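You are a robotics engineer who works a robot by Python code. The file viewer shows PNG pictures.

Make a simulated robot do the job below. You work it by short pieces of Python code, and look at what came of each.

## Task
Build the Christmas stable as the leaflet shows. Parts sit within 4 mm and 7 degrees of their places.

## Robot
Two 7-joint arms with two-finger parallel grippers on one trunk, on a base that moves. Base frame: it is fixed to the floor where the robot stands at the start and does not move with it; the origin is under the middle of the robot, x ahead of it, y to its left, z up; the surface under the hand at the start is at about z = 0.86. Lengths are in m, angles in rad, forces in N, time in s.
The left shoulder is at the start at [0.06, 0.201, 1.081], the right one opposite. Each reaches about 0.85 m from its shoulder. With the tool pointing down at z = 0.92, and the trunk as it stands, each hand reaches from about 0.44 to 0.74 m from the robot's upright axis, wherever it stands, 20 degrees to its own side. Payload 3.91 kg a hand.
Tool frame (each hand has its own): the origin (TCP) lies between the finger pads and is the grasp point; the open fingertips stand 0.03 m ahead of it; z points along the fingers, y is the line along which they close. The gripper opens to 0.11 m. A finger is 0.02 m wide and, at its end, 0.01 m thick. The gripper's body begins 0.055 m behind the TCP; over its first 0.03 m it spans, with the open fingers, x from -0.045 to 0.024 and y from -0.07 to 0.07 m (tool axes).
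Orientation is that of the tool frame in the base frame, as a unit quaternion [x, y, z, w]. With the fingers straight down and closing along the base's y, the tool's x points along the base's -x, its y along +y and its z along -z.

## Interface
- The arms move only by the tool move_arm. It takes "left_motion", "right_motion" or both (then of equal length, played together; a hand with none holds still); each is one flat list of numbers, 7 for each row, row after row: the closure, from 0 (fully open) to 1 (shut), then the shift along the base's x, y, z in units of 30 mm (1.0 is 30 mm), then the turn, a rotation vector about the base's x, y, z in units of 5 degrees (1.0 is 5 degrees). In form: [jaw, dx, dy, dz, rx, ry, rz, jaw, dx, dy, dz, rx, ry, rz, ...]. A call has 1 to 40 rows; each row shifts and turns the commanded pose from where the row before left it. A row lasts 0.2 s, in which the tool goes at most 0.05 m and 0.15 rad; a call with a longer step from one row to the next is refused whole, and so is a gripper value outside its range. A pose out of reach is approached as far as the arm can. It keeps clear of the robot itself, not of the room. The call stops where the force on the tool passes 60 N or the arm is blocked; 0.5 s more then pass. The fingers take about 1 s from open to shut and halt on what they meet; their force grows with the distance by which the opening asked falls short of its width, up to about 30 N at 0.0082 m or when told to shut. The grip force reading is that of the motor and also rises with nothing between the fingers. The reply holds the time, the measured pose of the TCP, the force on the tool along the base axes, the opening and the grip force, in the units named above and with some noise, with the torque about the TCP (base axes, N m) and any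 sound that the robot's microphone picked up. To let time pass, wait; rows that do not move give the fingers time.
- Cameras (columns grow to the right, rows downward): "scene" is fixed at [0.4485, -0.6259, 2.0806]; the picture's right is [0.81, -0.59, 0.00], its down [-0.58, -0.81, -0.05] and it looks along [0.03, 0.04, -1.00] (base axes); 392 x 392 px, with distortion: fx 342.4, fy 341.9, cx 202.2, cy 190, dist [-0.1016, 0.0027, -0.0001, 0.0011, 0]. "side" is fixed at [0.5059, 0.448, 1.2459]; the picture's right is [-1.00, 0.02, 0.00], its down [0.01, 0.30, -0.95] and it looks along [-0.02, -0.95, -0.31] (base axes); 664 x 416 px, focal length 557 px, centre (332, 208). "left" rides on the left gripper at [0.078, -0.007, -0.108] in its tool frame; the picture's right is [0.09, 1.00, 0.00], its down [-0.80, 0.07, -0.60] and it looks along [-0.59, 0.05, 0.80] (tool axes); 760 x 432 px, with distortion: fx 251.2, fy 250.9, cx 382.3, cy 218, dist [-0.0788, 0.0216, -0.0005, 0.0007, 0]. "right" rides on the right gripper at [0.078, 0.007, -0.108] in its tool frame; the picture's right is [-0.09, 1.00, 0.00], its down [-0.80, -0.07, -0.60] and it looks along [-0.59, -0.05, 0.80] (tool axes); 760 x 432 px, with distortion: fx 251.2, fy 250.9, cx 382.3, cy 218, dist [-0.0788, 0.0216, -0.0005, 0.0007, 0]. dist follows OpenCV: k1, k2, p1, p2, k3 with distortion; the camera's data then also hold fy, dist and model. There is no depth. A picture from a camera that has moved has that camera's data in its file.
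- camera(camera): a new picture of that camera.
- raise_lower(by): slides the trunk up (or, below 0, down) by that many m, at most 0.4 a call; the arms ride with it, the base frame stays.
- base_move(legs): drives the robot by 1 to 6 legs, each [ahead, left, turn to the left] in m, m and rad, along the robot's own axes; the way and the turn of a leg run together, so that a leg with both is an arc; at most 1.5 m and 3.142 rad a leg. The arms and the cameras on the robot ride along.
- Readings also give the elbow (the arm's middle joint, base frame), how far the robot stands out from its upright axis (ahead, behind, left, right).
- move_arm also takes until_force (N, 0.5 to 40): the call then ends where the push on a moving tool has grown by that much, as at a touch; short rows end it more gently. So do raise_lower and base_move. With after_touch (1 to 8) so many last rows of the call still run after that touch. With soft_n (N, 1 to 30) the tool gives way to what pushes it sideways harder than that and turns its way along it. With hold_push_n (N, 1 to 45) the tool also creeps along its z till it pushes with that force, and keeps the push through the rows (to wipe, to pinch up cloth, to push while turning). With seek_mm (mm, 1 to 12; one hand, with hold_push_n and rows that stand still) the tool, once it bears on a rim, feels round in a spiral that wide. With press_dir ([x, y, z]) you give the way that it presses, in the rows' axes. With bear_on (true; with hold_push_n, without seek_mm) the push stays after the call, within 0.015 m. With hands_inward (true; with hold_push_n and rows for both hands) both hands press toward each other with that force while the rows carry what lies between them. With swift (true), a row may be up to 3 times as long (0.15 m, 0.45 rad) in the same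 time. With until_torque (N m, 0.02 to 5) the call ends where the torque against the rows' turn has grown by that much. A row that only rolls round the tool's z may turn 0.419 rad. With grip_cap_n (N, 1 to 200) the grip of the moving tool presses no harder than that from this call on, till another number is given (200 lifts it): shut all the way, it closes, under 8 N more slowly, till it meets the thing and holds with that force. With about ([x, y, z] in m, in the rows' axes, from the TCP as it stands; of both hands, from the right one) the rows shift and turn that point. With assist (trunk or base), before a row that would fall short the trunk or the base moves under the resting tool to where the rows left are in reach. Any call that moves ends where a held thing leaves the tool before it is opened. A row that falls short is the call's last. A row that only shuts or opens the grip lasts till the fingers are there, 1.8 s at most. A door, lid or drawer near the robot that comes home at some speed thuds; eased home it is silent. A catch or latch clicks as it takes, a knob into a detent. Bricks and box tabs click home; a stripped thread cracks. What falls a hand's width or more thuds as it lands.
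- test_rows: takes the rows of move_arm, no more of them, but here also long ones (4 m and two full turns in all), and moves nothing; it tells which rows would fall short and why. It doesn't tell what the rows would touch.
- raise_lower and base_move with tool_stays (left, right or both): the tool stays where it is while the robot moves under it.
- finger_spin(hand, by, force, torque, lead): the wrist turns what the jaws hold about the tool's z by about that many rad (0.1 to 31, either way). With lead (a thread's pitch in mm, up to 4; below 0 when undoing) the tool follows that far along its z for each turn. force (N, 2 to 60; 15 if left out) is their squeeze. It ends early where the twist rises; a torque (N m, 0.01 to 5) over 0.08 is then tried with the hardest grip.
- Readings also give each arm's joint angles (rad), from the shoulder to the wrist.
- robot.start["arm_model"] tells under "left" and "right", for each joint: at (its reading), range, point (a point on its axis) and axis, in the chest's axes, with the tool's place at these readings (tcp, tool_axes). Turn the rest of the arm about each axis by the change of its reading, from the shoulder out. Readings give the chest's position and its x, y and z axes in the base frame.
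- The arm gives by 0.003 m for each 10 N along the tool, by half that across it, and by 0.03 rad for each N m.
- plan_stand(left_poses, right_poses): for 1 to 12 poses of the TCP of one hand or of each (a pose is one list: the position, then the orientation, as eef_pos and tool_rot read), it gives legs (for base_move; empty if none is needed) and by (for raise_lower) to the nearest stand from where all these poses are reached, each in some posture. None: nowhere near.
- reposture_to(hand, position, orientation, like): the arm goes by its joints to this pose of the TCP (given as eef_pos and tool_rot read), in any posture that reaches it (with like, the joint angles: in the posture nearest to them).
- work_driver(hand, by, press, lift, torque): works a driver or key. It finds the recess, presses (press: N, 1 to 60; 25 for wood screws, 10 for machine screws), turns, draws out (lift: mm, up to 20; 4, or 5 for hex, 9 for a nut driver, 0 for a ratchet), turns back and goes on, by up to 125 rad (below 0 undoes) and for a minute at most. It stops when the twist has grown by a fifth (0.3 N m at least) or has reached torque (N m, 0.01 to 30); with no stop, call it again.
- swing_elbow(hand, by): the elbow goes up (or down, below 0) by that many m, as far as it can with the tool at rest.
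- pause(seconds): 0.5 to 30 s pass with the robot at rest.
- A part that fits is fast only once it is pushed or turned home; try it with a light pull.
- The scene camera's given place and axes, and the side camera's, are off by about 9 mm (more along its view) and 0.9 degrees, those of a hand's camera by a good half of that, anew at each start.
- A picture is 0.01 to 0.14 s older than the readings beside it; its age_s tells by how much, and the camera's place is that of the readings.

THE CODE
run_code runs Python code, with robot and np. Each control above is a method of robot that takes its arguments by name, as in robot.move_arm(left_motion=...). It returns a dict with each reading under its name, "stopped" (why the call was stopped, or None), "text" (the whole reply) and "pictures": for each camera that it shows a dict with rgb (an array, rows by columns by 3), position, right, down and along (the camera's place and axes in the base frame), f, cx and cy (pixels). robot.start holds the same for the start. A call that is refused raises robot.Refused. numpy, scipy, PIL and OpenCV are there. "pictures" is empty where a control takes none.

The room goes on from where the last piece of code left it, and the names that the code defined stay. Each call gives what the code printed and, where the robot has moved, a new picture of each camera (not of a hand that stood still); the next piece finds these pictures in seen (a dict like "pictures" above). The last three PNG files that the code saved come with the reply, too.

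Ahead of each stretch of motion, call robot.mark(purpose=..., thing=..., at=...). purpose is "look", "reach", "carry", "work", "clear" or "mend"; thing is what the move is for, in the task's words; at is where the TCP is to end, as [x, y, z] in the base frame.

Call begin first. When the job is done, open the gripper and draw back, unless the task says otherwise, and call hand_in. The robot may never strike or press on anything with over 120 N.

Request:
begin()

```text
The code runs in /workdir/runs/start0.
time: 0.0
left_eef_pos: [0.3725, -0.0561, 1.1624]
left_tool_rot: [0.0, 1.0, 0.0, 0.0]
left_wrist_force: [0.5, -0.8, -0.7]
left_wrist_torque: [-0.01, -0.02, -0.01]
left_gripper_width: 0.1099
left_grip_force: 0.0
left_joint angles: [-0.876, 0.525, -0.079, 1.426, -0.202, 1.449, 0.853]
left_elbow: [0.1697, 0.1768, 1.4012]
right_eef_pos: [0.3599, -0.4025, 1.1398]
right_tool_rot: [0.001, 1.0, 0.0, 0.0]
right_wrist_force: [-0.8, 0.9, 0.3]
right_wrist_torque: [-0.01, -0.05, 0.0]
right_gripper_width: 0.1098
right_grip_force: 0.0
right_joint angles: [0.267, 0.012, -0.051, 1.637, -0.337, 1.391, -0.274]
right_elbow: [0.0622, -0.3195, 1.3991]
trunk travel left (down, up): [-0.525, 0.065]
robot x, y, heading: [-0.0028, 0.0005, -0.004]
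stands out: [0.426, 0.287, 0.298, 0.472]
chest position: [0.0002, -0.0013, 1.0853]
chest axes: [[1.0, 0.0, -0.0013], [0.0, 1.0, 0.001], [0.0013, -0.001, 1.0]]
at 0 s; pictures: scene, right, left, side
```

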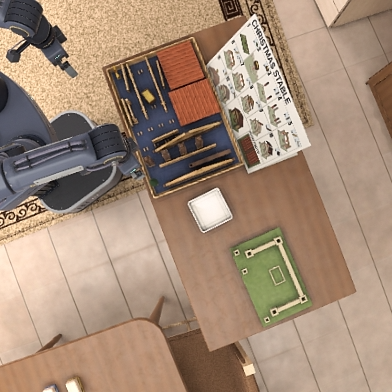

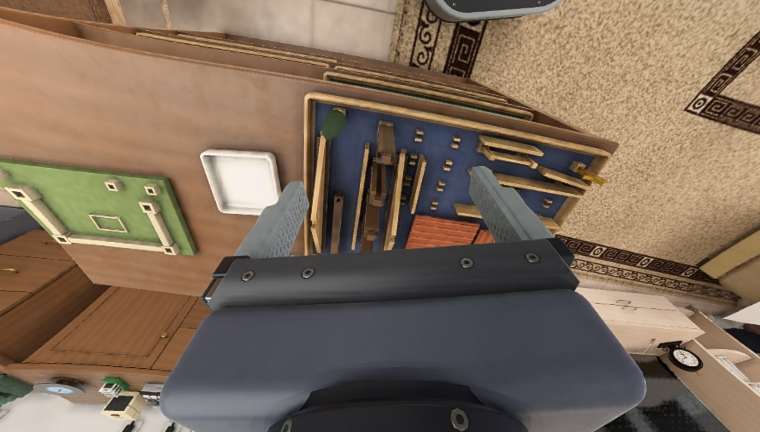

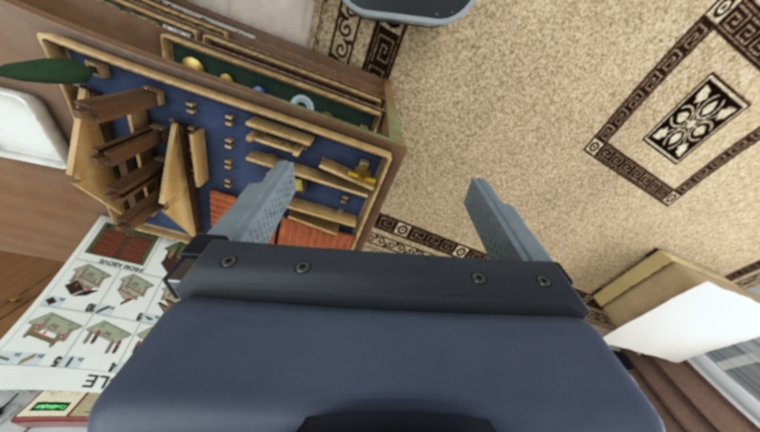

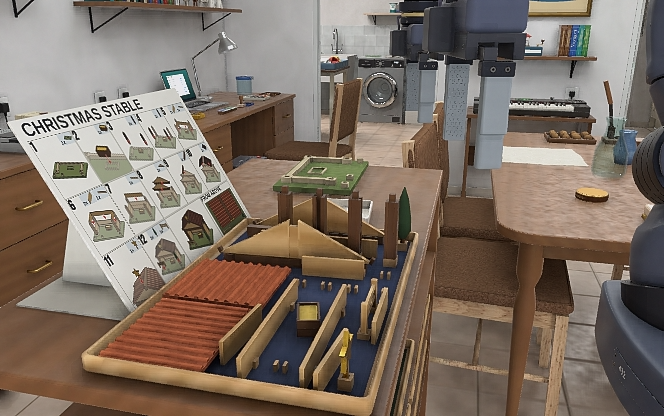

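```python
import cv2, os
from PIL import Image
print(robot.start.keys())
for k,v in robot.start['pictures'].items():
    print(k, {a:(b if a!='rgb' else b.shape) for a,b in v.items()})
print(robot.start['arm_model'])
def save(name, img, s=1, box=None):
    if box is not None:
        x0,y0,x1,y1=box
        img=img[y0:y1,x0:x1]
    im=cv2.resize(np.ascontiguousarray(img),None,fx=s,fy=s,interpolation=cv2.INTER_CUBIC)
    Image.fromarray(im).save(name)
P0=robot.start['pictures']
save('a.png',P0['side']['rgb'],4,(0,80,270,330))
save('b.png',P0['scene']['rgb'],5,(90,0,330,220))
save('c.png',P0['side']['rgb'],3,(70,140,450,416))
```

```text
dict_keys(['stopped', 'text', 'time', 'left_eef_pos', 'left_tool_rot', 'left_wrist_force', 'left_wrist_torque', 'left_gripper_width', 'left_grip_force', 'left_joint angles', 'left_elbow', 'right_eef_pos', 'right_tool_rot', 'right_wrist_force', 'right_wrist_torque', 'right_gripper_width', 'right_grip_force', 'right_joint angles', 'right_elbow', 'trunk travel left (down, up)', 'robot x, y, heading', 'stands out', 'chest position', 'chest axes', 'pictures', 'arm_model'])
scene {'position': array([ 0.4485, -0.6259,  2.0806]), 'right': array([ 0.8107, -0.5855,  0.    ]), 'down': array([-0.5846, -0.8096, -0.0529]), 'along': array([ 0.031 ,  0.0429, -0.9986]), 'f': 342.4, 'cx': 202.2, 'cy': 190.0, 'fy': 341.9, 'dist': array([-1.016e-01,  2.700e-03, -1.000e-04,  1.100e-03,  0.000e+00]), 'model': 'radial', 'age_s': 0.031, 'rgb': (392, 392, 3)}
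right {'position': array([ 0.2841, -0.3974,  1.2491]), 'right': array([8.730e-02, 9.962e-01, 8.000e-04]), 'down': array([ 0.8018, -0.0707,  0.5933]), 'along': array([ 0.5911, -0.0512, -0.8049]), 'f': 251.2, 'cx': 382.3, 'cy': 218.0, 'fy': 250.9, 'dist': array([-0.0788,  0.0216, -0.0005,  0.0007,  0.    ]), 'model': 'radial', 'age_s': 0.043, 'rgb': (432, 760, 3)}
left {'position': array([ 0.2961, -0.0621,  1.2699]), 'right': array([-8.790e-02,  9.961e-01, -4.000e-04]), 'down': array([0.8013, 0.0711, 0.594 ]), 'along': array([ 0.5917,  0.0519, -0.8045]), 'f': 251.2, 'cx': 382.3, 'cy': 218.0, 'fy': 250.9, 'dist': array([-0.0788,  0.0216, -0.0005,  0.0007,  0.    ]), 'model': 'radial', 'age_s': 0.052, 'rgb': (432, 760, 3)}
side {'position': array([0.5059, 0.448 , 1.2459]), 'right': array([-0.9997,  0.0234,  0.    ]), 'down': array([ 0.0071,  0.305 , -0.9523]), 'along': array([-0.0223, -0.9521, -0.3051]), 'f': 556.9, 'cx': 332.0, 'cy': 208.0, 'age_s': 0.047, 'rgb': (416, 664, 3)}
{'left': {'at': [-0.8765, 0.52552, -0.07854, 1.42646, -0.20263, 1.44915, 0.85416], 'range': [[-2.25147, 2.25147], [-1.46608, 2.05949], [-2.56563, 2.56563], [0.03491, 2.6529], [-2.86234, 2.86234], [-2.00713, 2.00713], [-3.00197, 3.00197]], 'point': [[0.0588, 0.1472, -0.1557], [0.0586, 0.2025, -0.0046], [0.091, 0.1959, 0.0912], [0.1667, 0.1807, 0.3149], [0.2318, 0.1059, 0.303], [0.3702, -0.0529, 0.2776], [0.3703, -0.053, 0.2076]], 'axis': [[-0.0012, 0.3438, 0.939], [0.7688, 0.6009, -0.219], [-0.3198, 0.0645, -0.9453], [0.7229, 0.6615, -0.1994], [-0.6521, 0.7486, 0.1195], [0.7541, 0.6568, 0.0003], [-0.0015, 0.0012, 1.0]], 'slides': [False, False, False, False, False, False, False], 'tcp': [0.3705, -0.0532, 0.0726], 'tool_axes': [[-1.0, 0.0, -0.0015], [0.0, 1.0, -0.0012], [0.0015, -0.0012, -1.0]]}, 'right':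 {'at': [0.26651, 0.01152, -0.05061, 1.6366, -0.3365, 1.39033, -0.27332], 'range': [[-2.25147, 2.25147], [-1.46608, 2.05949], [-2.56563, 2.56563], [0.03491, 2.6529], [-2.86234, 2.86234], [-2.00713, 2.00713], [-3.00197, 3.00197]], 'point': [[0.0588, -0.1453, -0.1554], [0.0586, -0.2003, -0.0042], [0.0596, -0.2353, 0.091], [0.062, -0.3169, 0.3131], [0.1566, -0.3434, 0.2953], [0.3576, -0.3998, 0.2576], [0.3577, -0.3998, 0.1876]], 'axis': [[0.0012, 0.342, -0.9397], [0.263, 0.9065, 0.3302], [0.01, -0.3448, 0.9386], [0.3114, 0.8931, 0.3248], [0.9475, -0.2657, -0.1778], [0.27, 0.9629, -0.0002], [0.0016, -0.0006, -1.0]], 'slides': [False, False, False, False, False, False, False], 'tcp': [0.3579, -0.3999, 0.0526], 'tool_axes': [[-1.0, 0.0002, -0.0016], [0.0002, 1.0, -0.0006], [0.0016, -0.0006, -1.0]]}}
at 0 s; pictures: a.png, b.png, c.png
```

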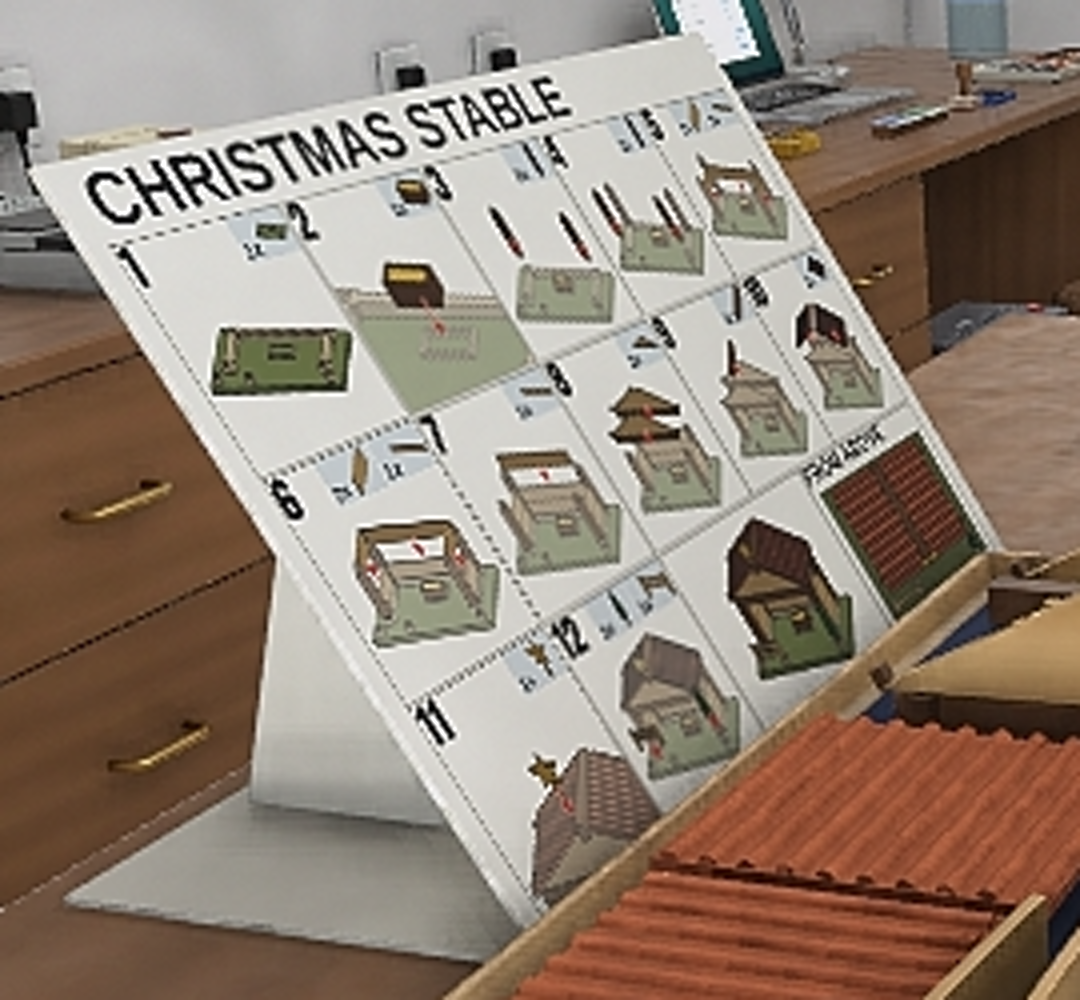

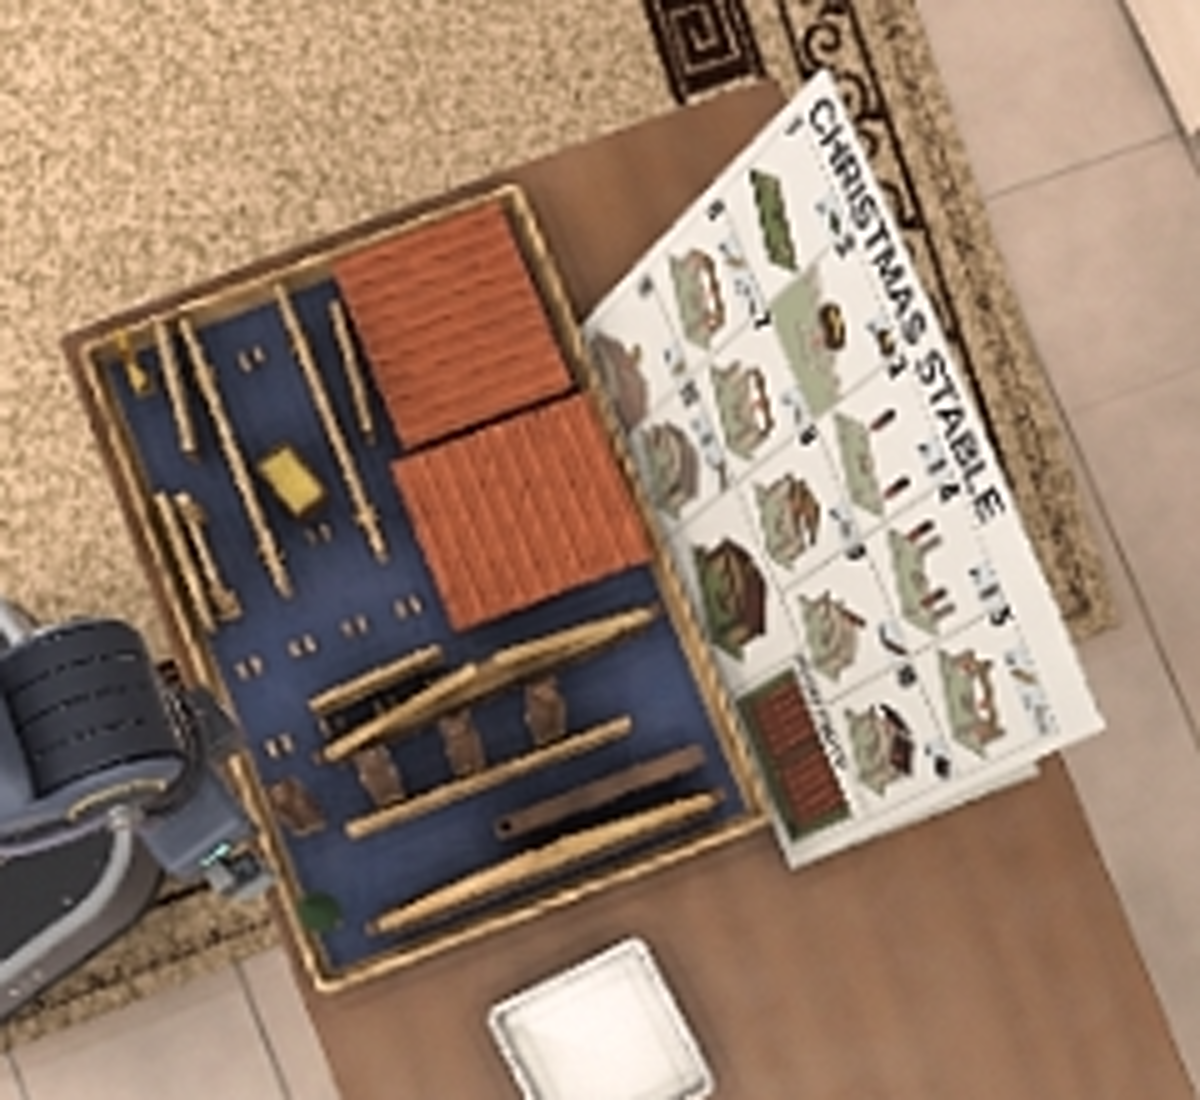

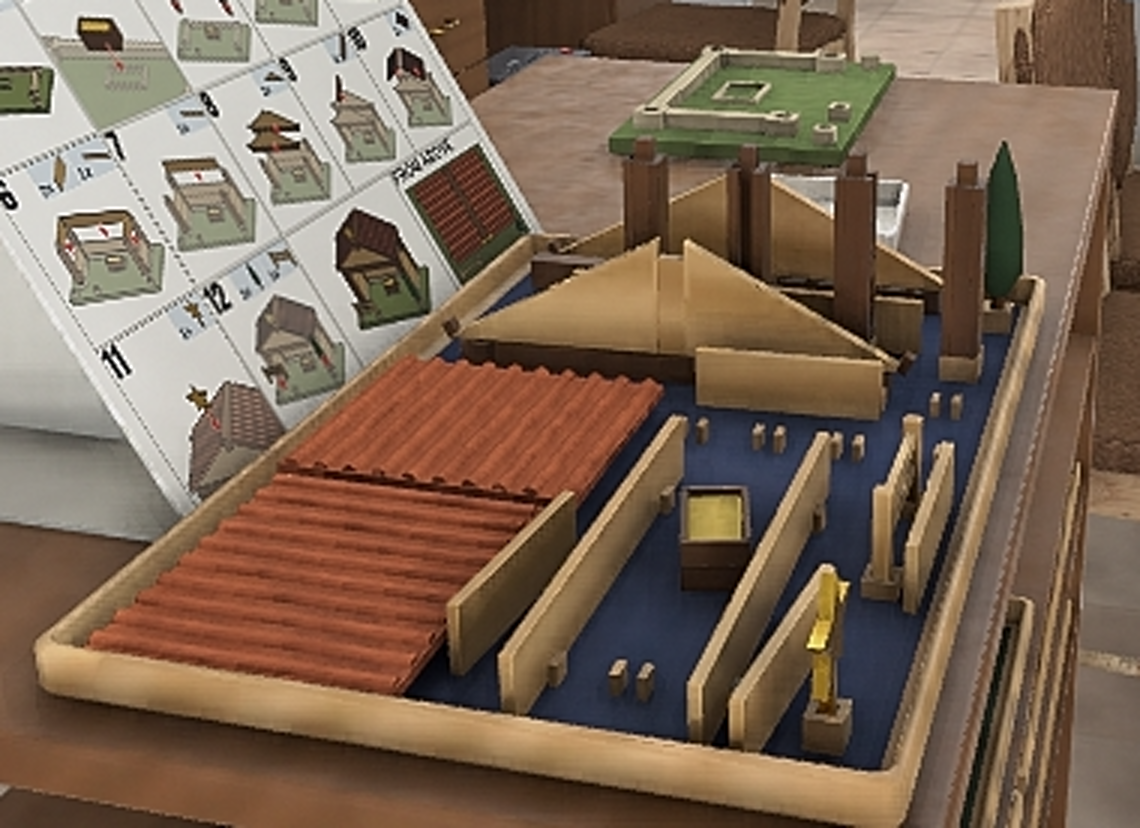

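```python
import time
from scipy.spatial.transform import Rotation as Rot
def grab(cam,n=6):
    ims=[];p=None
    for i in range(n):
        r=robot.camera(camera=cam)
        p=r['pictures'][cam]
        ims.append(p['rgb'].astype(np.float32))
    q=dict(p); q['rgb']=np.clip(np.mean(ims,0),0,255).astype(np.uint8); q['all']=ims
    return q
A={c:grab(c,8) for c in ['scene','side','left','right']}
print(np.std(A['side']['all'],0).mean(), np.std(A['scene']['all'],0).mean())
r=robot.camera(camera='side'); print(r.keys(), r['text'])
src=np.float32([[8,121],[175.5,88],[266,247],[140,320]])
save('a.png',A['scene']['rgb'],6,(180,190,370,360))
save('b.png',A['right']['rgb'],3,(290,80,630,260))
save('c.png',A['left']['rgb'],3,(0,20,420,260))
```

```text
0.6904399 0.6880668
dict_keys(['stopped', 'text', 'taken', 'pictures']) taken
at 0 s; pictures: a.png, b.png, c.png
```

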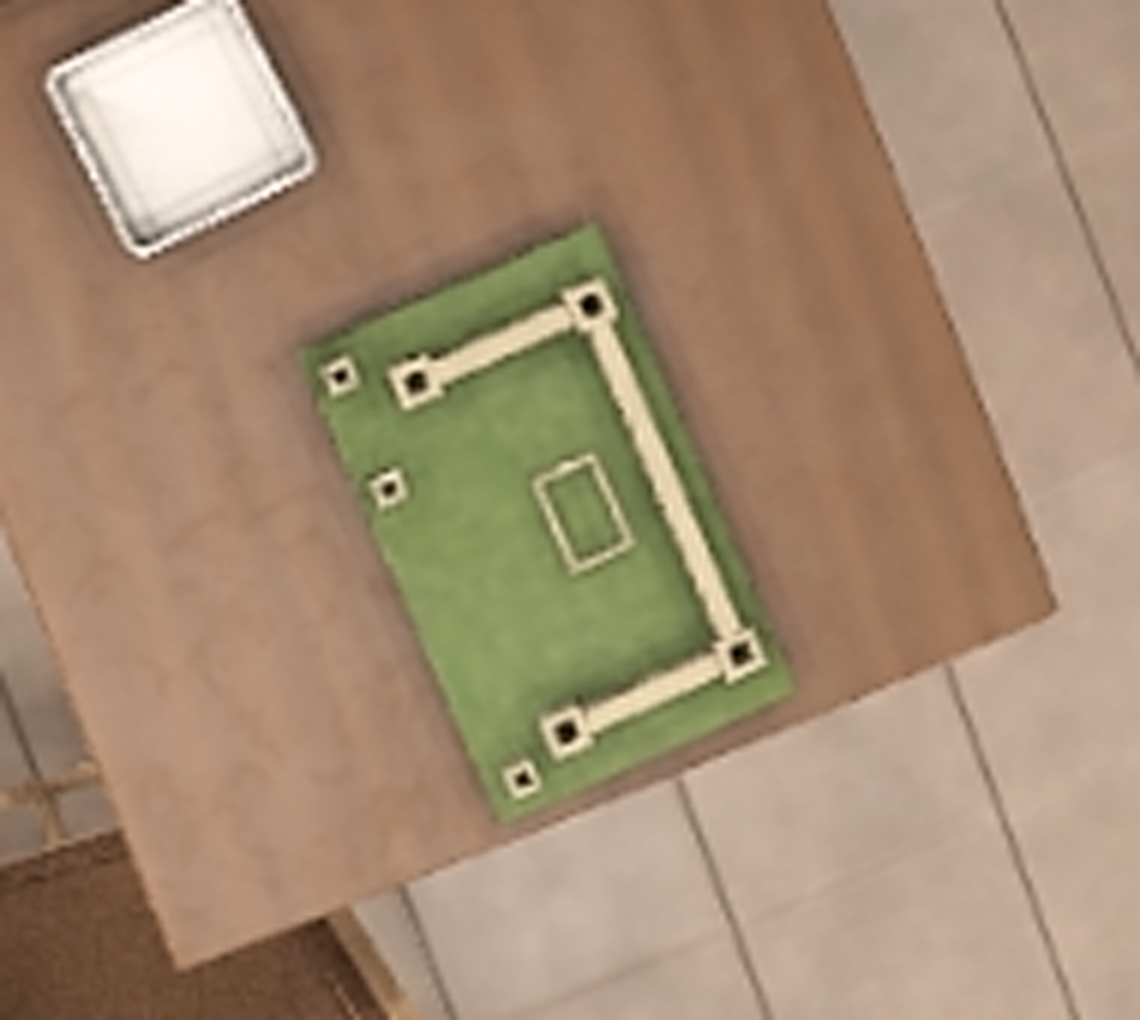

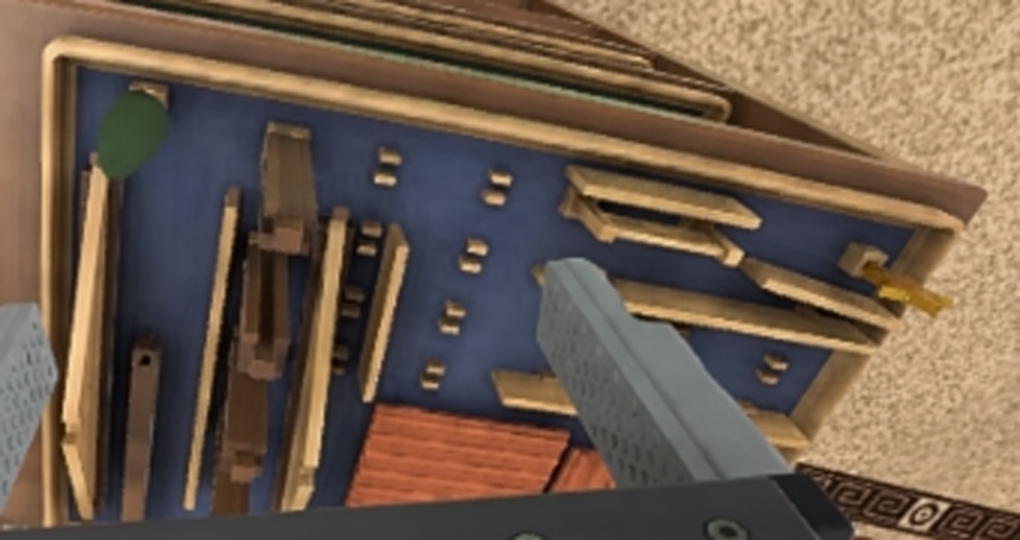

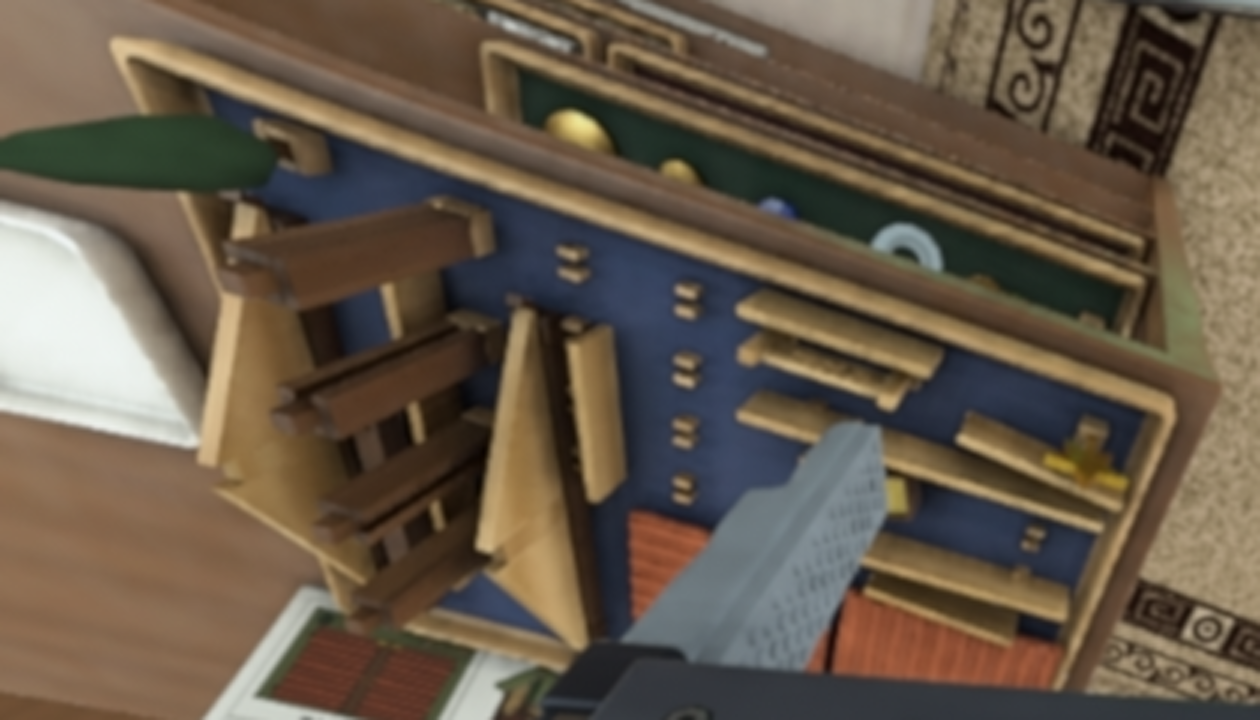

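```python
def KD(p):
    K=np.array([[p['f'],0,p['cx']],[0,p.get('fy',p['f']),p['cy']],[0,0,1.]])
    D=np.array(p.get('dist',np.zeros(5)),float)
    return K,D
def CR(p):
    R=np.array([p['right'],p['down'],p['along']],float)
    u,s,vt=np.linalg.svd(R); return u@vt
def proj(p,X):
    X=np.asarray(X,float); sh=X.shape[:-1]
    Xc=(X.reshape(-1,3)-p['position'])@CR(p).T
    K,D=KD(p)
    z=np.where(Xc[:,2]>1e-4,Xc[:,2],np.nan)
    x=Xc[:,0]/z;y=Xc[:,1]/z;r2=x*x+y*y
    k=1+D[0]*r2+D[1]*r2**2+D[4]*r2**3
    xd=x*k+2*D[2]*x*y+D[3]*(r2+2*x*x); yd=y*k+D[2]*(r2+2*y*y)+2*D[3]*x*y
    return np.stack([K[0,0]*xd+K[0,2],K[1,1]*yd+K[1,2]],-1).reshape(*sh,2)
def ray(p,uv):
    K,D=KD(p)
    uv=np.asarray(uv,float).reshape(-1,1,2)
    n=cv2.undistortPointsIter(uv,K,D,None,None,(cv2.TERM_CRITERIA_COUNT|cv2.TERM_CRITERIA_EPS,100,1e-10)).reshape(-1,2)
    d=np.c_[n,np.ones(len(n))]@CR(p)
    return d/np.linalg.norm(d,axis=1,keepdims=True)
def onz(p,uv,z):
    d=ray(p,uv); t=(z-p['position'][2])/d[:,2]
    return p['position']+d*t[:,None]
def tri(obs):
    Am=np.zeros((3,3));b=np.zeros(3)
    for p,uv in obs:
        d=ray(p,uv)[0];M=np.eye(3)-np.outer(d,d);Am+=M;b+=M@p['position']
    X=np.linalg.solve(Am,b)
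    return X,[np.round(proj(p,X)-np.array(uv),1) for p,uv in obs]
def planeview(p,o,ex,ey,w,h,res):
    # picture of plane: pixel (i,j) = o + ex*j*res + ey*i*res
    jj,ii=np.meshgrid(np.arange(int(w/res)),np.arange(int(h/res)))
    X=np.array(o)+jj[...,None]*res*np.array(ex)+ii[...,None]*res*np.array(ey)
    uv=np.nan_to_num(proj(p,X),nan=-10).astype(np.float32)
    return cv2.remap(p['rgb'],uv[...,0],uv[...,1],cv2.INTER_CUBIC)
def topview(p,z,x0,x1,y0,y1,res=0.001,grid=0.05):
    # up = +x, left = +y
    im=planeview(p,[x1,y1,z],[0,-1,0],[-1,0,0],y1-y0,x1-x0,res).copy()
    if grid:
        for x in np.arange(np.ceil(x0/grid)*grid,x1,grid):
            i=int(round((x1-x)/res)); cv2.line(im,(0,i),(12,i),(255,255,0),1); cv2.putText(im,'%.2f'%x,(14,i+4),0,0.4,(255,255,0),1)
            for y in np.arange(np.ceil(y0/grid)*grid,y1,grid):
                j=int(round((y1-y)/res)); cv2.drawMarker(im,(j,i),(0,255,255),cv2.MARKER_CROSS,5,1)
        for y in np.arange(np.ceil(y0/grid)*grid,y1,grid):
            j=int(round((y1-y)/res)); cv2.line(im,(j,0),(j,12),(255,255,0),1); cv2.putText(im,'%.2f'%y,(j-20,24),0,0.4,(255,255,0),1)
    return im
def out(name,im): Image.fromarray(im).save(name)
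out('a.png',topview(A['scene'],0.87,0.2,1.0,-1.3,0.0,0.001))
# leaflet
for uv in [(254.8,14.2),(310.6,144.6),(248.5,173.5),(207,65.5)]:
    print(ray(A['scene'],uv))
print(tri([(A['scene'],(254.8,13.8)),(A['side'],(7.7,121.3))]))
print(tri([(A['scene'],(310.6,144.6)),(A['side'],(175.6,87.8))]))
```

```text
[[ 0.41051183  0.33217164 -0.84920082]]
[[ 0.34863137 -0.03380997 -0.93664991]]
[[ 0.1673319   0.00270786 -0.9858969 ]]
[[ 0.24222335  0.31287549 -0.91838814]]
(array([ 0.90007927, -0.25885158,  1.13853734]), [array([-0.7,  1.5]), array([-3.8, -1.6])])
(array([ 0.79100105, -0.66116729,  1.1403784 ]), [array([-1.8,  1.9]), array([-3.7, -1.2])])
at 0 s; pictures: a.png
```

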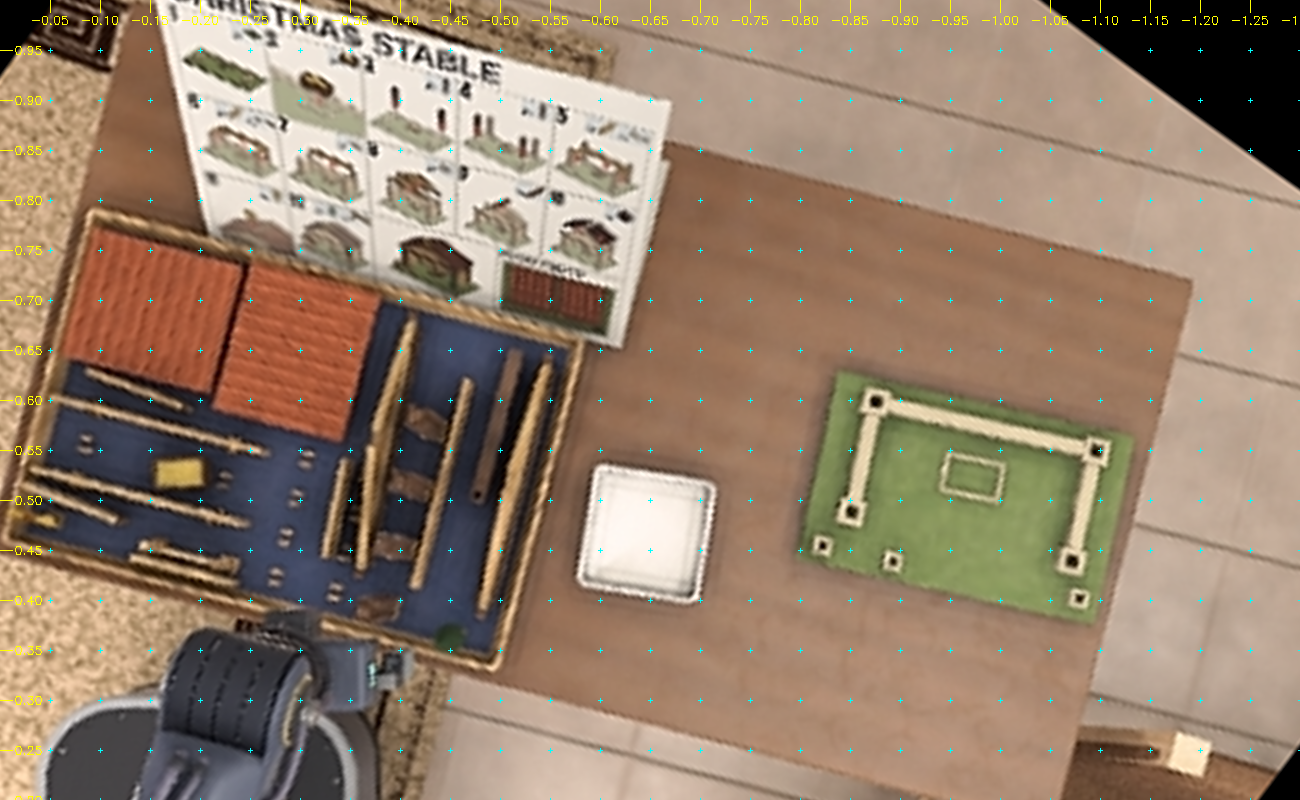

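```python
TL=np.array([0.90007927,-0.25885158,1.13853734]);TR=np.array([0.79100105,-0.66116729,1.1403784])
BR=onz(A['scene'],(248.5,173.5),0.865)[0]
print(BR, np.linalg.norm(TR-TL), np.linalg.norm(BR-TR))
ex=(TR-TL)/np.linalg.norm(TR-TL); ey=BR-TR; ey-=ex*(ey@ex); ey/=np.linalg.norm(ey)
print(ex,ey)
LEAF=(TL,ex,ey)
out('a.png',planeview(A['side'],TL-0.02*ex-0.01*ey,ex,ey,0.46,0.34,0.0003))
out('b.png',planeview(A['scene'],TL-0.02*ex-0.01*ey,ex,ey,0.46,0.34,0.0004))
```

```text
[ 0.65481838 -0.62256123  0.865     ] 0.4168445490744674 0.30962785629378337
[-0.26167601 -0.96514567  0.00441666] [-0.44224654  0.11583455 -0.88938201]
at 0 s; pictures: a.png, b.png
```

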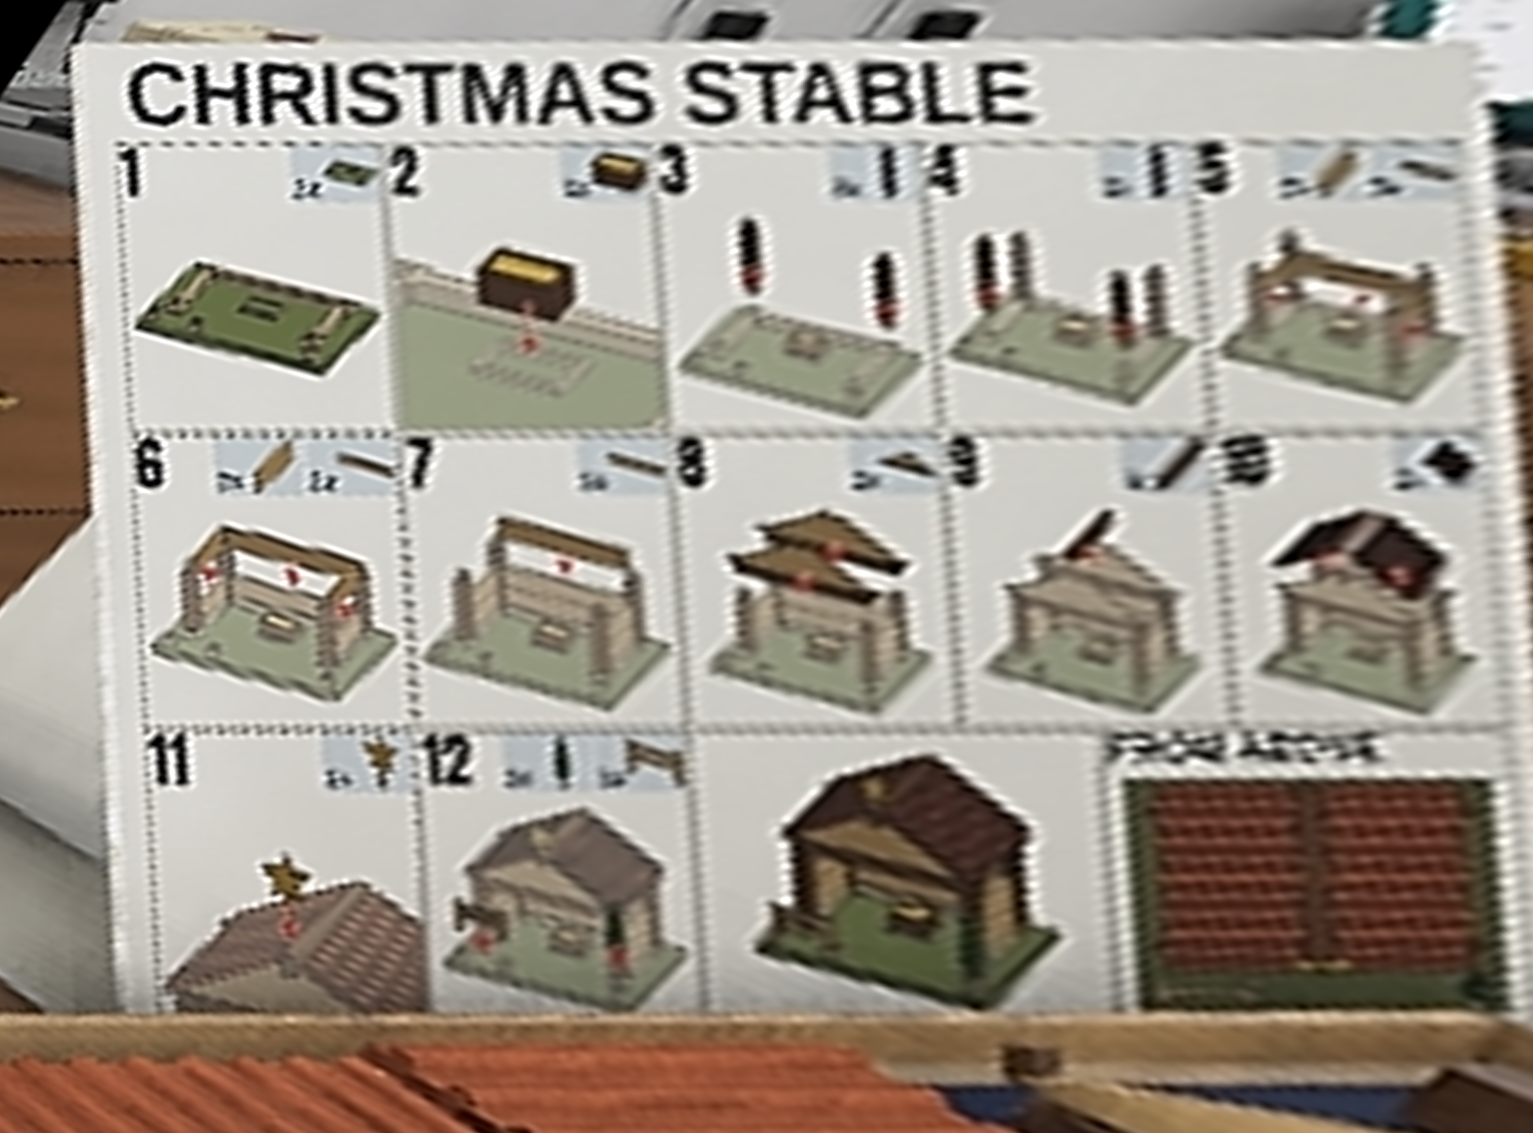

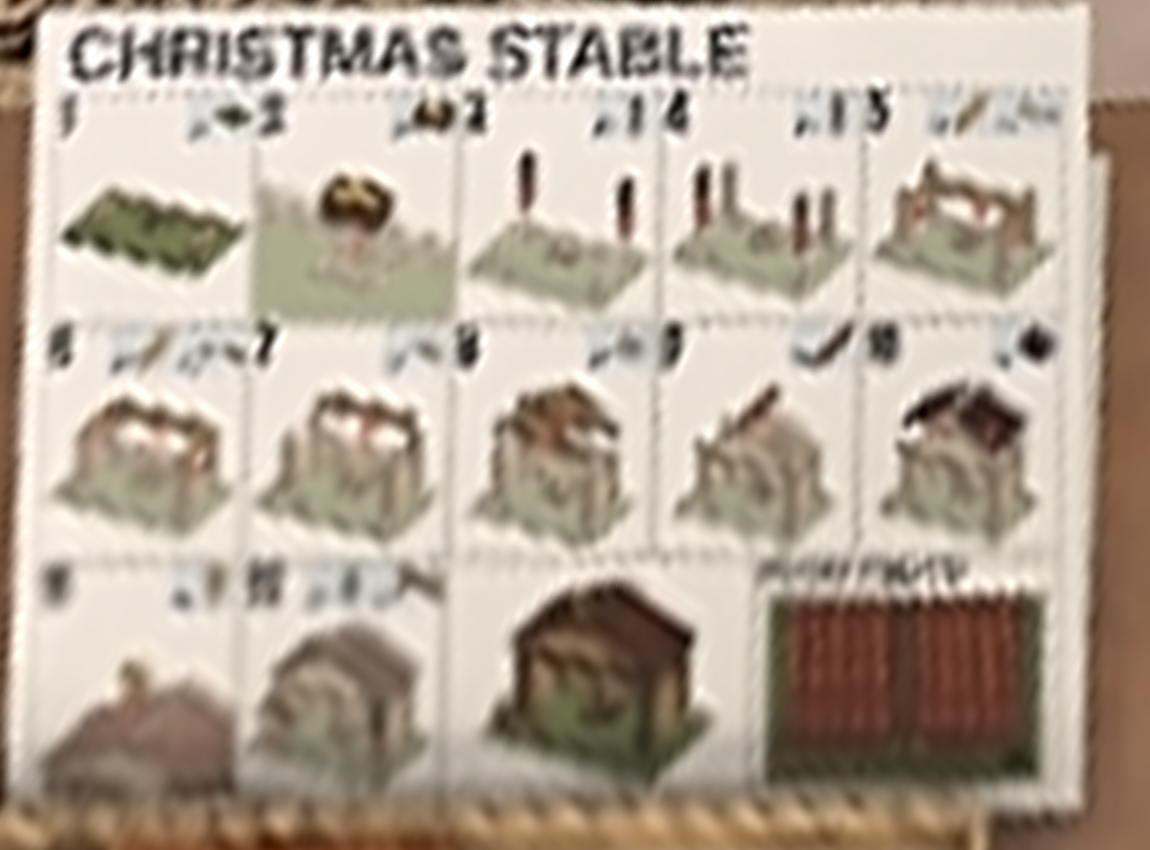

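```python
np.set_printoptions(precision=4,suppress=True,linewidth=160)
for i in range(4):
    p=robot.camera(camera='right')['pictures']['right']; print(p['position'],p['right'],p['along'])
for i in range(3):
    r=robot.pause(seconds=0.5); print(r['right_eef_pos'],r['right_tool_rot'],r['robot x, y, heading'],r['chest position'],r['right_joint angles'])
print(r['text'])
out('a.png',topview(A['scene'],0.0,-0.6,1.4,-2.0,0.6,0.002,grid=0.1))
out('b.png',topview(A['scene'],0.86,-0.3,1.1,-1.6,0.2,0.0014,grid=0.1))
print([m for m in dir(robot) if not m.startswith('_')])
```

```text
[ 0.2841 -0.3974  1.2491] [0.0873 0.9962 0.0008] [ 0.5911 -0.0512 -0.8049]
[ 0.2841 -0.3974  1.2491] [0.0873 0.9962 0.0008] [ 0.5911 -0.0512 -0.8049]
[ 0.2841 -0.3974  1.2491] [0.0873 0.9962 0.0008] [ 0.5911 -0.0512 -0.8049]
[ 0.2841 -0.3974  1.2491] [0.0873 0.9962 0.0008] [ 0.5911 -0.0512 -0.8049]
[0.3594, -0.4025, 1.1403] [0.001, 1.0, 0.0, 0.0] [-0.0028, 0.0005, -0.004] [0.0002, -0.0013, 1.0853] [0.267, 0.01, -0.051, 1.635, -0.335, 1.393, -0.274]
[0.3594, -0.4025, 1.1402] [0.001, 1.0, 0.0, 0.0] [-0.0028, 0.0005, -0.004] [0.0002, -0.0013, 1.0853] [0.267, 0.01, -0.051, 1.635, -0.335, 1.393, -0.274]
[0.3594, -0.4025, 1.1402] [0.001, 1.0, 0.0, 0.0] [-0.0028, 0.0005, -0.004] [0.0002, -0.0013, 1.0853] [0.267, 0.01, -0.051, 1.635, -0.335, 1.393, -0.274]
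time: 1.5
left_eef_pos: [0.3721, -0.0561, 1.1621]
left_tool_rot: [0.0, 1.0, 0.001, 0.0]
left_wrist_force: [0.0, 0.4, -0.3]
left_mean force: [-0.41, -0.31, 0.0]
left_wrist_torque: [-0.01, -0.04, -0.02]
left_gripper_width: 0.1099
left_grip_force: 0.1
left_joint angles: [-0.876, 0.525, -0.079, 1.428, -0.202, 1.45, 0.855]
left_elbow: [0.1662, 0.1773, 1.396]
right_eef_pos: [0.3594, -0.4025, 1.1402]
right_tool_rot: [0.001, 1.0, 0.0, 0.0]
right_wrist_force: [0.0, -0.4, 0.7]
right_mean force: [0.08, 0.26, -0.59]
right_wrist_torque: [-0.02, 0.04, 0.0]
right_gripper_width: 0.1098
right_grip_force: 0.0
right_joint angles: [0.267, 0.01, -0.051, 1.635, -0.335, 1.393, -0.274]
right_elbow: [0.0626, -0.3157, 1.3946]
trunk travel left (down, up): [-0.525, 0.065]
robot x, y, heading: [-0.0028, 0.0005, -0.004]
stands out: [0.426, 0.287, 0.298, 0.472]
chest position: [0.0002, -0.0013, 1.0853]
chest axes: [[1.0, 0.0, -0.0013], [0.0, 1.0, 0.001], [0.0013, -0.001, 1.0]]
['Refused', 'start']
at 2 s; pictures: scene, side, a.png, b.png
```

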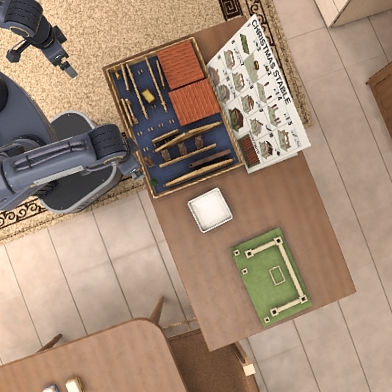

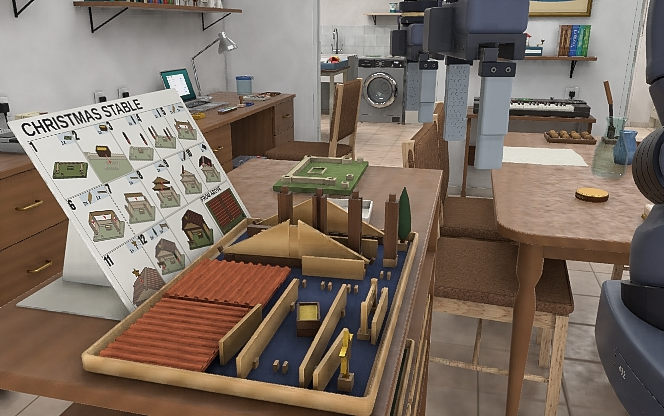

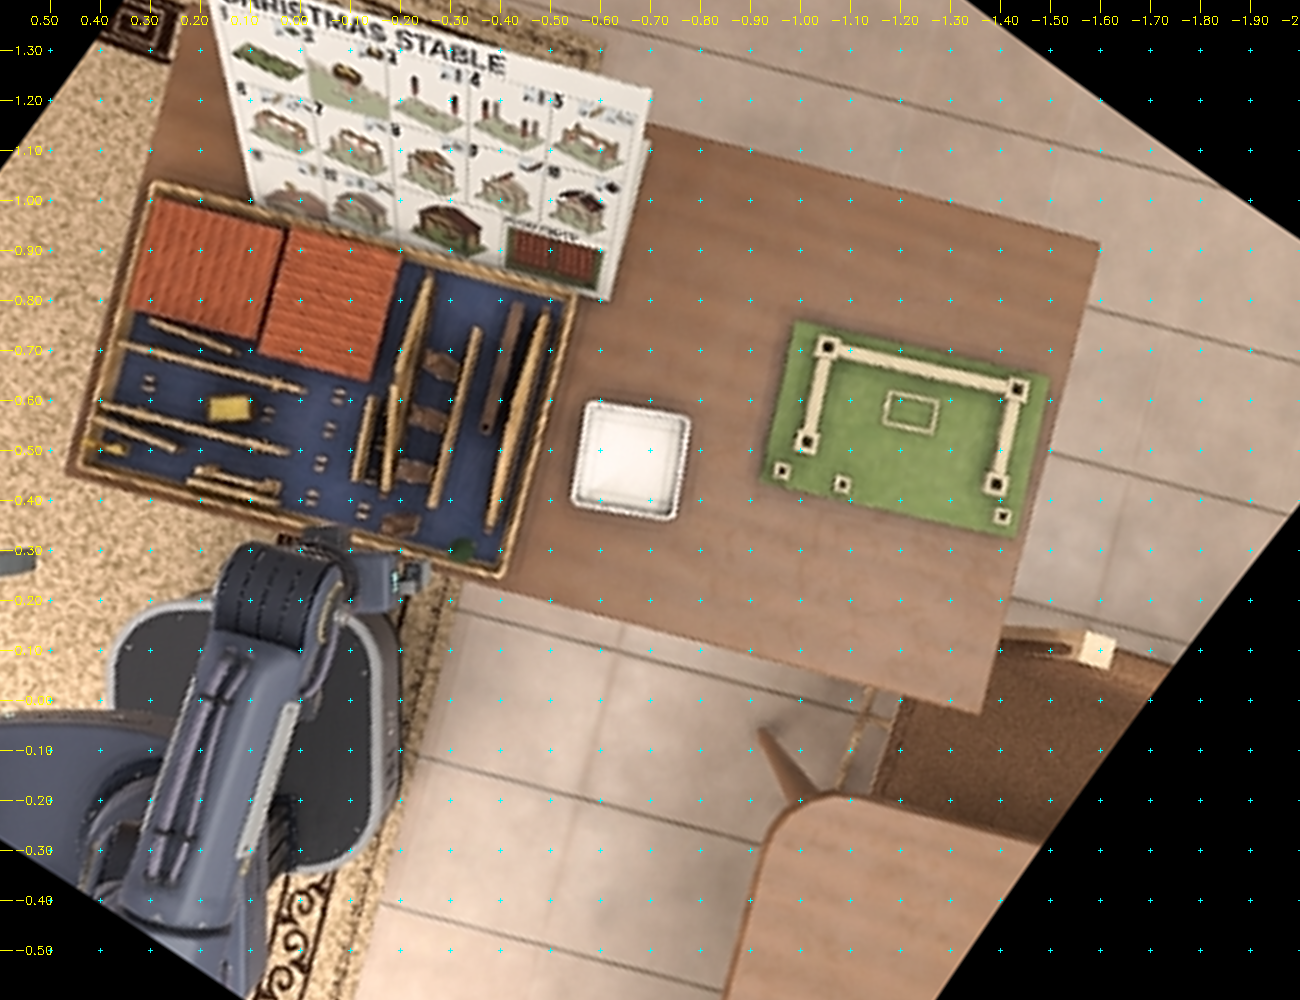

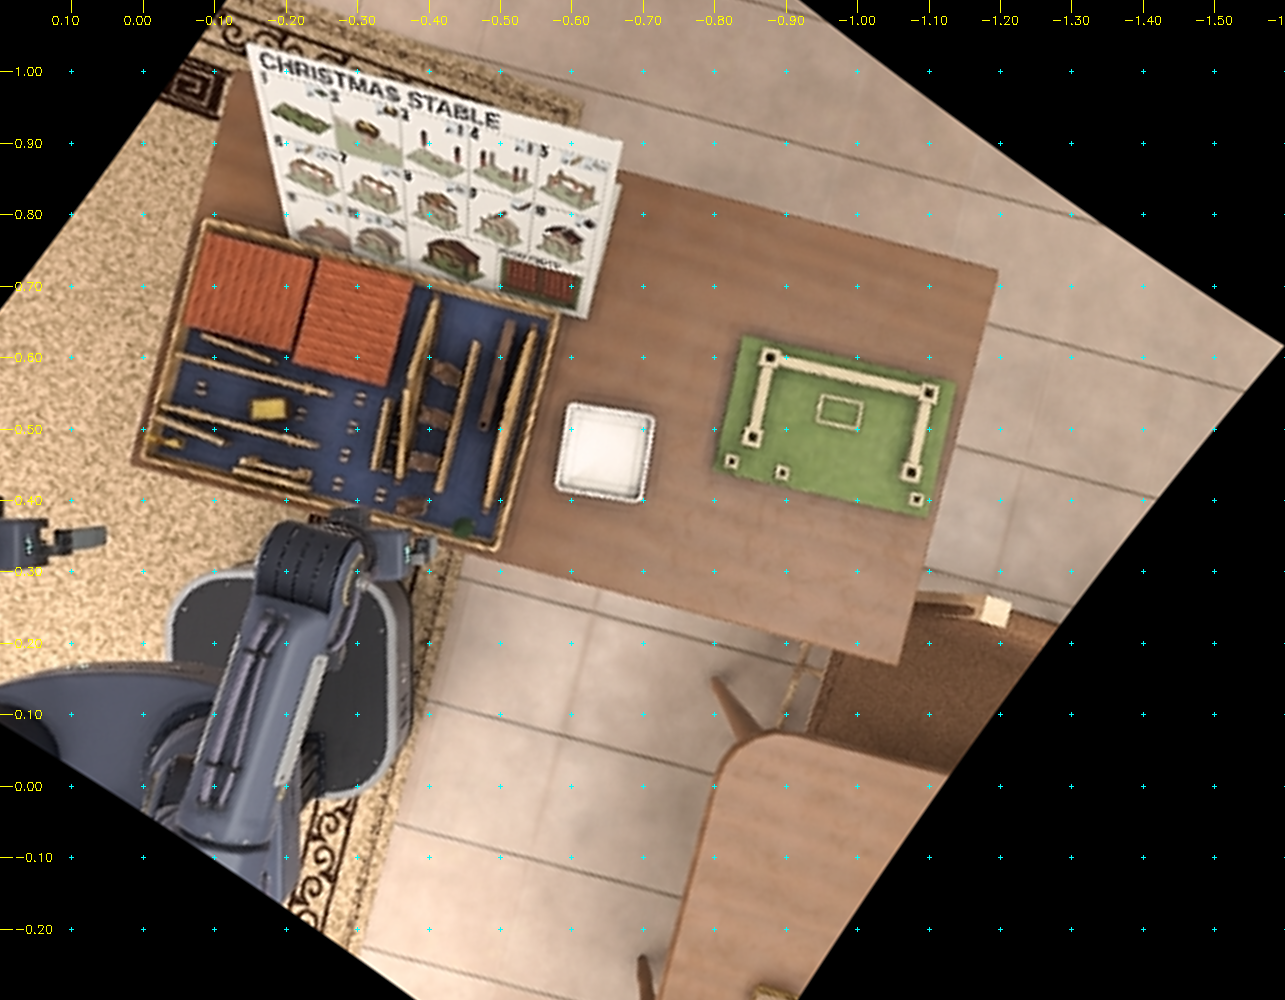

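```python
from scipy.optimize import least_squares
AM=robot.start['arm_model']
def fk(q,hand='right',full=False):
    m=AM[hand]; R=np.eye(3); t=np.zeros(3); pts=[]
    for i in range(7):
        a=np.array(m['axis'][i]);a/=np.linalg.norm(a);p=np.array(m['point'][i])
        pts.append(R@p+t)
        Ri=Rot.from_rotvec(a*(q[i]-m['at'][i])).as_matrix()
        t=t+R@(p-Ri@p); R=R@Ri
    T=np.array(m['tool_axes']).T
    if full: return R@np.array(m['tcp'])+t,R@T,np.array(pts)
    return R@np.array(m['tcp'])+t,R@T
def Rz(a): return Rot.from_euler('z',a,degrees=True).as_matrix()
RD=np.diag([-1.,1,-1])
def down(yaw): return Rz(yaw)@RD
def ik(pos,R,stand,chz=1.0853,q0=None,hand='right'):
    # stand: x,y,heading(deg)
    Rc=Rz(stand[2]); c=np.array([stand[0],stand[1],chz])
    pl=Rc.T@(np.array(pos)-c); Rl=Rc.T@R
    m=AM[hand]; lo,hi=np.array(m['range']).T
    q0=np.array(m['at'] if q0 is None else q0)
    def f(q):
        p,Rq=fk(q,hand); return np.r_[(p-pl),0.2*Rot.from_matrix(Rq@Rl.T).as_rotvec(),0.002*(q-q0)]
    s=least_squares(f,np.clip(q0,lo+0.051,hi-0.051),bounds=(lo+0.05,hi-0.05))
    return s.x,np.linalg.norm(s.fun[:6])
TH=-14.66
def uv2xy(u,v): return (Rz(TH)@np.array([u,v,0]))[:2]
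def xy2uv(x,y): return (Rz(-TH)@np.array([x,y,0]))[:2]
tg={'BR':([0.55,-1.096,0.99],-13),'BRhi':([0.55,-1.096,1.06],-13),'BL':([0.6,-0.876,0.99],-13),'FR':([0.44,-1.07,0.99],-13),'back':([0.575,-0.986,0.93],77),'back2':([0.575,-0.986,0.93],-103),
'post4':([0.57,-0.43,0.99],-13),'post1':([0.39,-0.38,0.99],-13),'gable':([0.52,-0.51,0.96],-13),'mang':([0.528,-0.18,0.92],0)}
for st in [(0.10,-0.50,0),(0.12,-0.50,15),(0.14,-0.55,0),(0.12,-0.55,15),(0.10,-0.55,30)]:
    S=(*uv2xy(st[0],st[1]),st[2]+TH)
    print(st,np.round(S,3),{k:round(ik(p,down(y),S)[1]*1000) for k,(p,y) in tg.items()})
q=lambda y:list(Rot.from_matrix(down(y)).as_quat())
print(robot.plan_stand(right_poses=[[*tg[k][0],*q(tg[k][1])] for k in ['BR','BL','FR','back']]))
print(robot.plan_stand(right_poses=[[*tg[k][0],*q(tg[k][1])] for k in ['BR','BL','FR','back','post4','post1']]))
```

```text
(0.1, -0.5, 0) [ -0.03   -0.509 -14.66 ] {'BR': 33, 'BRhi': 44, 'BL': 3, 'FR': 0, 'back': 6, 'back2': 6, 'post4': 14, 'post1': 0, 'gable': 0, 'mang': 86}
(0.12, -0.5, 15) [-0.01  -0.514  0.34 ] {'BR': 0, 'BRhi': 5, 'BL': 0, 'FR': 0, 'back': 0, 'back2': 0, 'post4': 0, 'post1': 0, 'gable': 0, 'mang': 48}
(0.14, -0.55, 0) [ -0.004  -0.568 -14.66 ] {'BR': 0, 'BRhi': 8, 'BL': 0, 'FR': 0, 'back': 0, 'back2': 0, 'post4': 18, 'post1': 0, 'gable': 0, 'mang': 103}
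(0.12, -0.55, 15) [-0.023 -0.562  0.34 ] {'BR': 0, 'BRhi': 0, 'BL': 0, 'FR': 0, 'back': 0, 'back2': 0, 'post4': 0, 'post1': 0, 'gable': 0, 'mang': 80}
(0.1, -0.55, 30) [-0.042 -0.557 15.34 ] {'BR': 0, 'BRhi': 0, 'BL': 0, 'FR': 0, 'back': 0, 'back2': 0, 'post4': 0, 'post1': 0, 'gable': 0, 'mang': 51}
{'stopped': None, 'text': 'legs: [[-0.075, -0.6, 0.0], [0.0, 0.0, 0.262]]\nby: 0.0', 'legs': [[-0.075, -0.6, 0.0], [0.0, 0.0, 0.262]], 'by': 0.0, 'pictures': {}}
{'stopped': None, 'text': 'legs: None\nby: None', 'legs': None, 'by': None, 'pictures': {}}
at 2 s; pictures: scene, side
```

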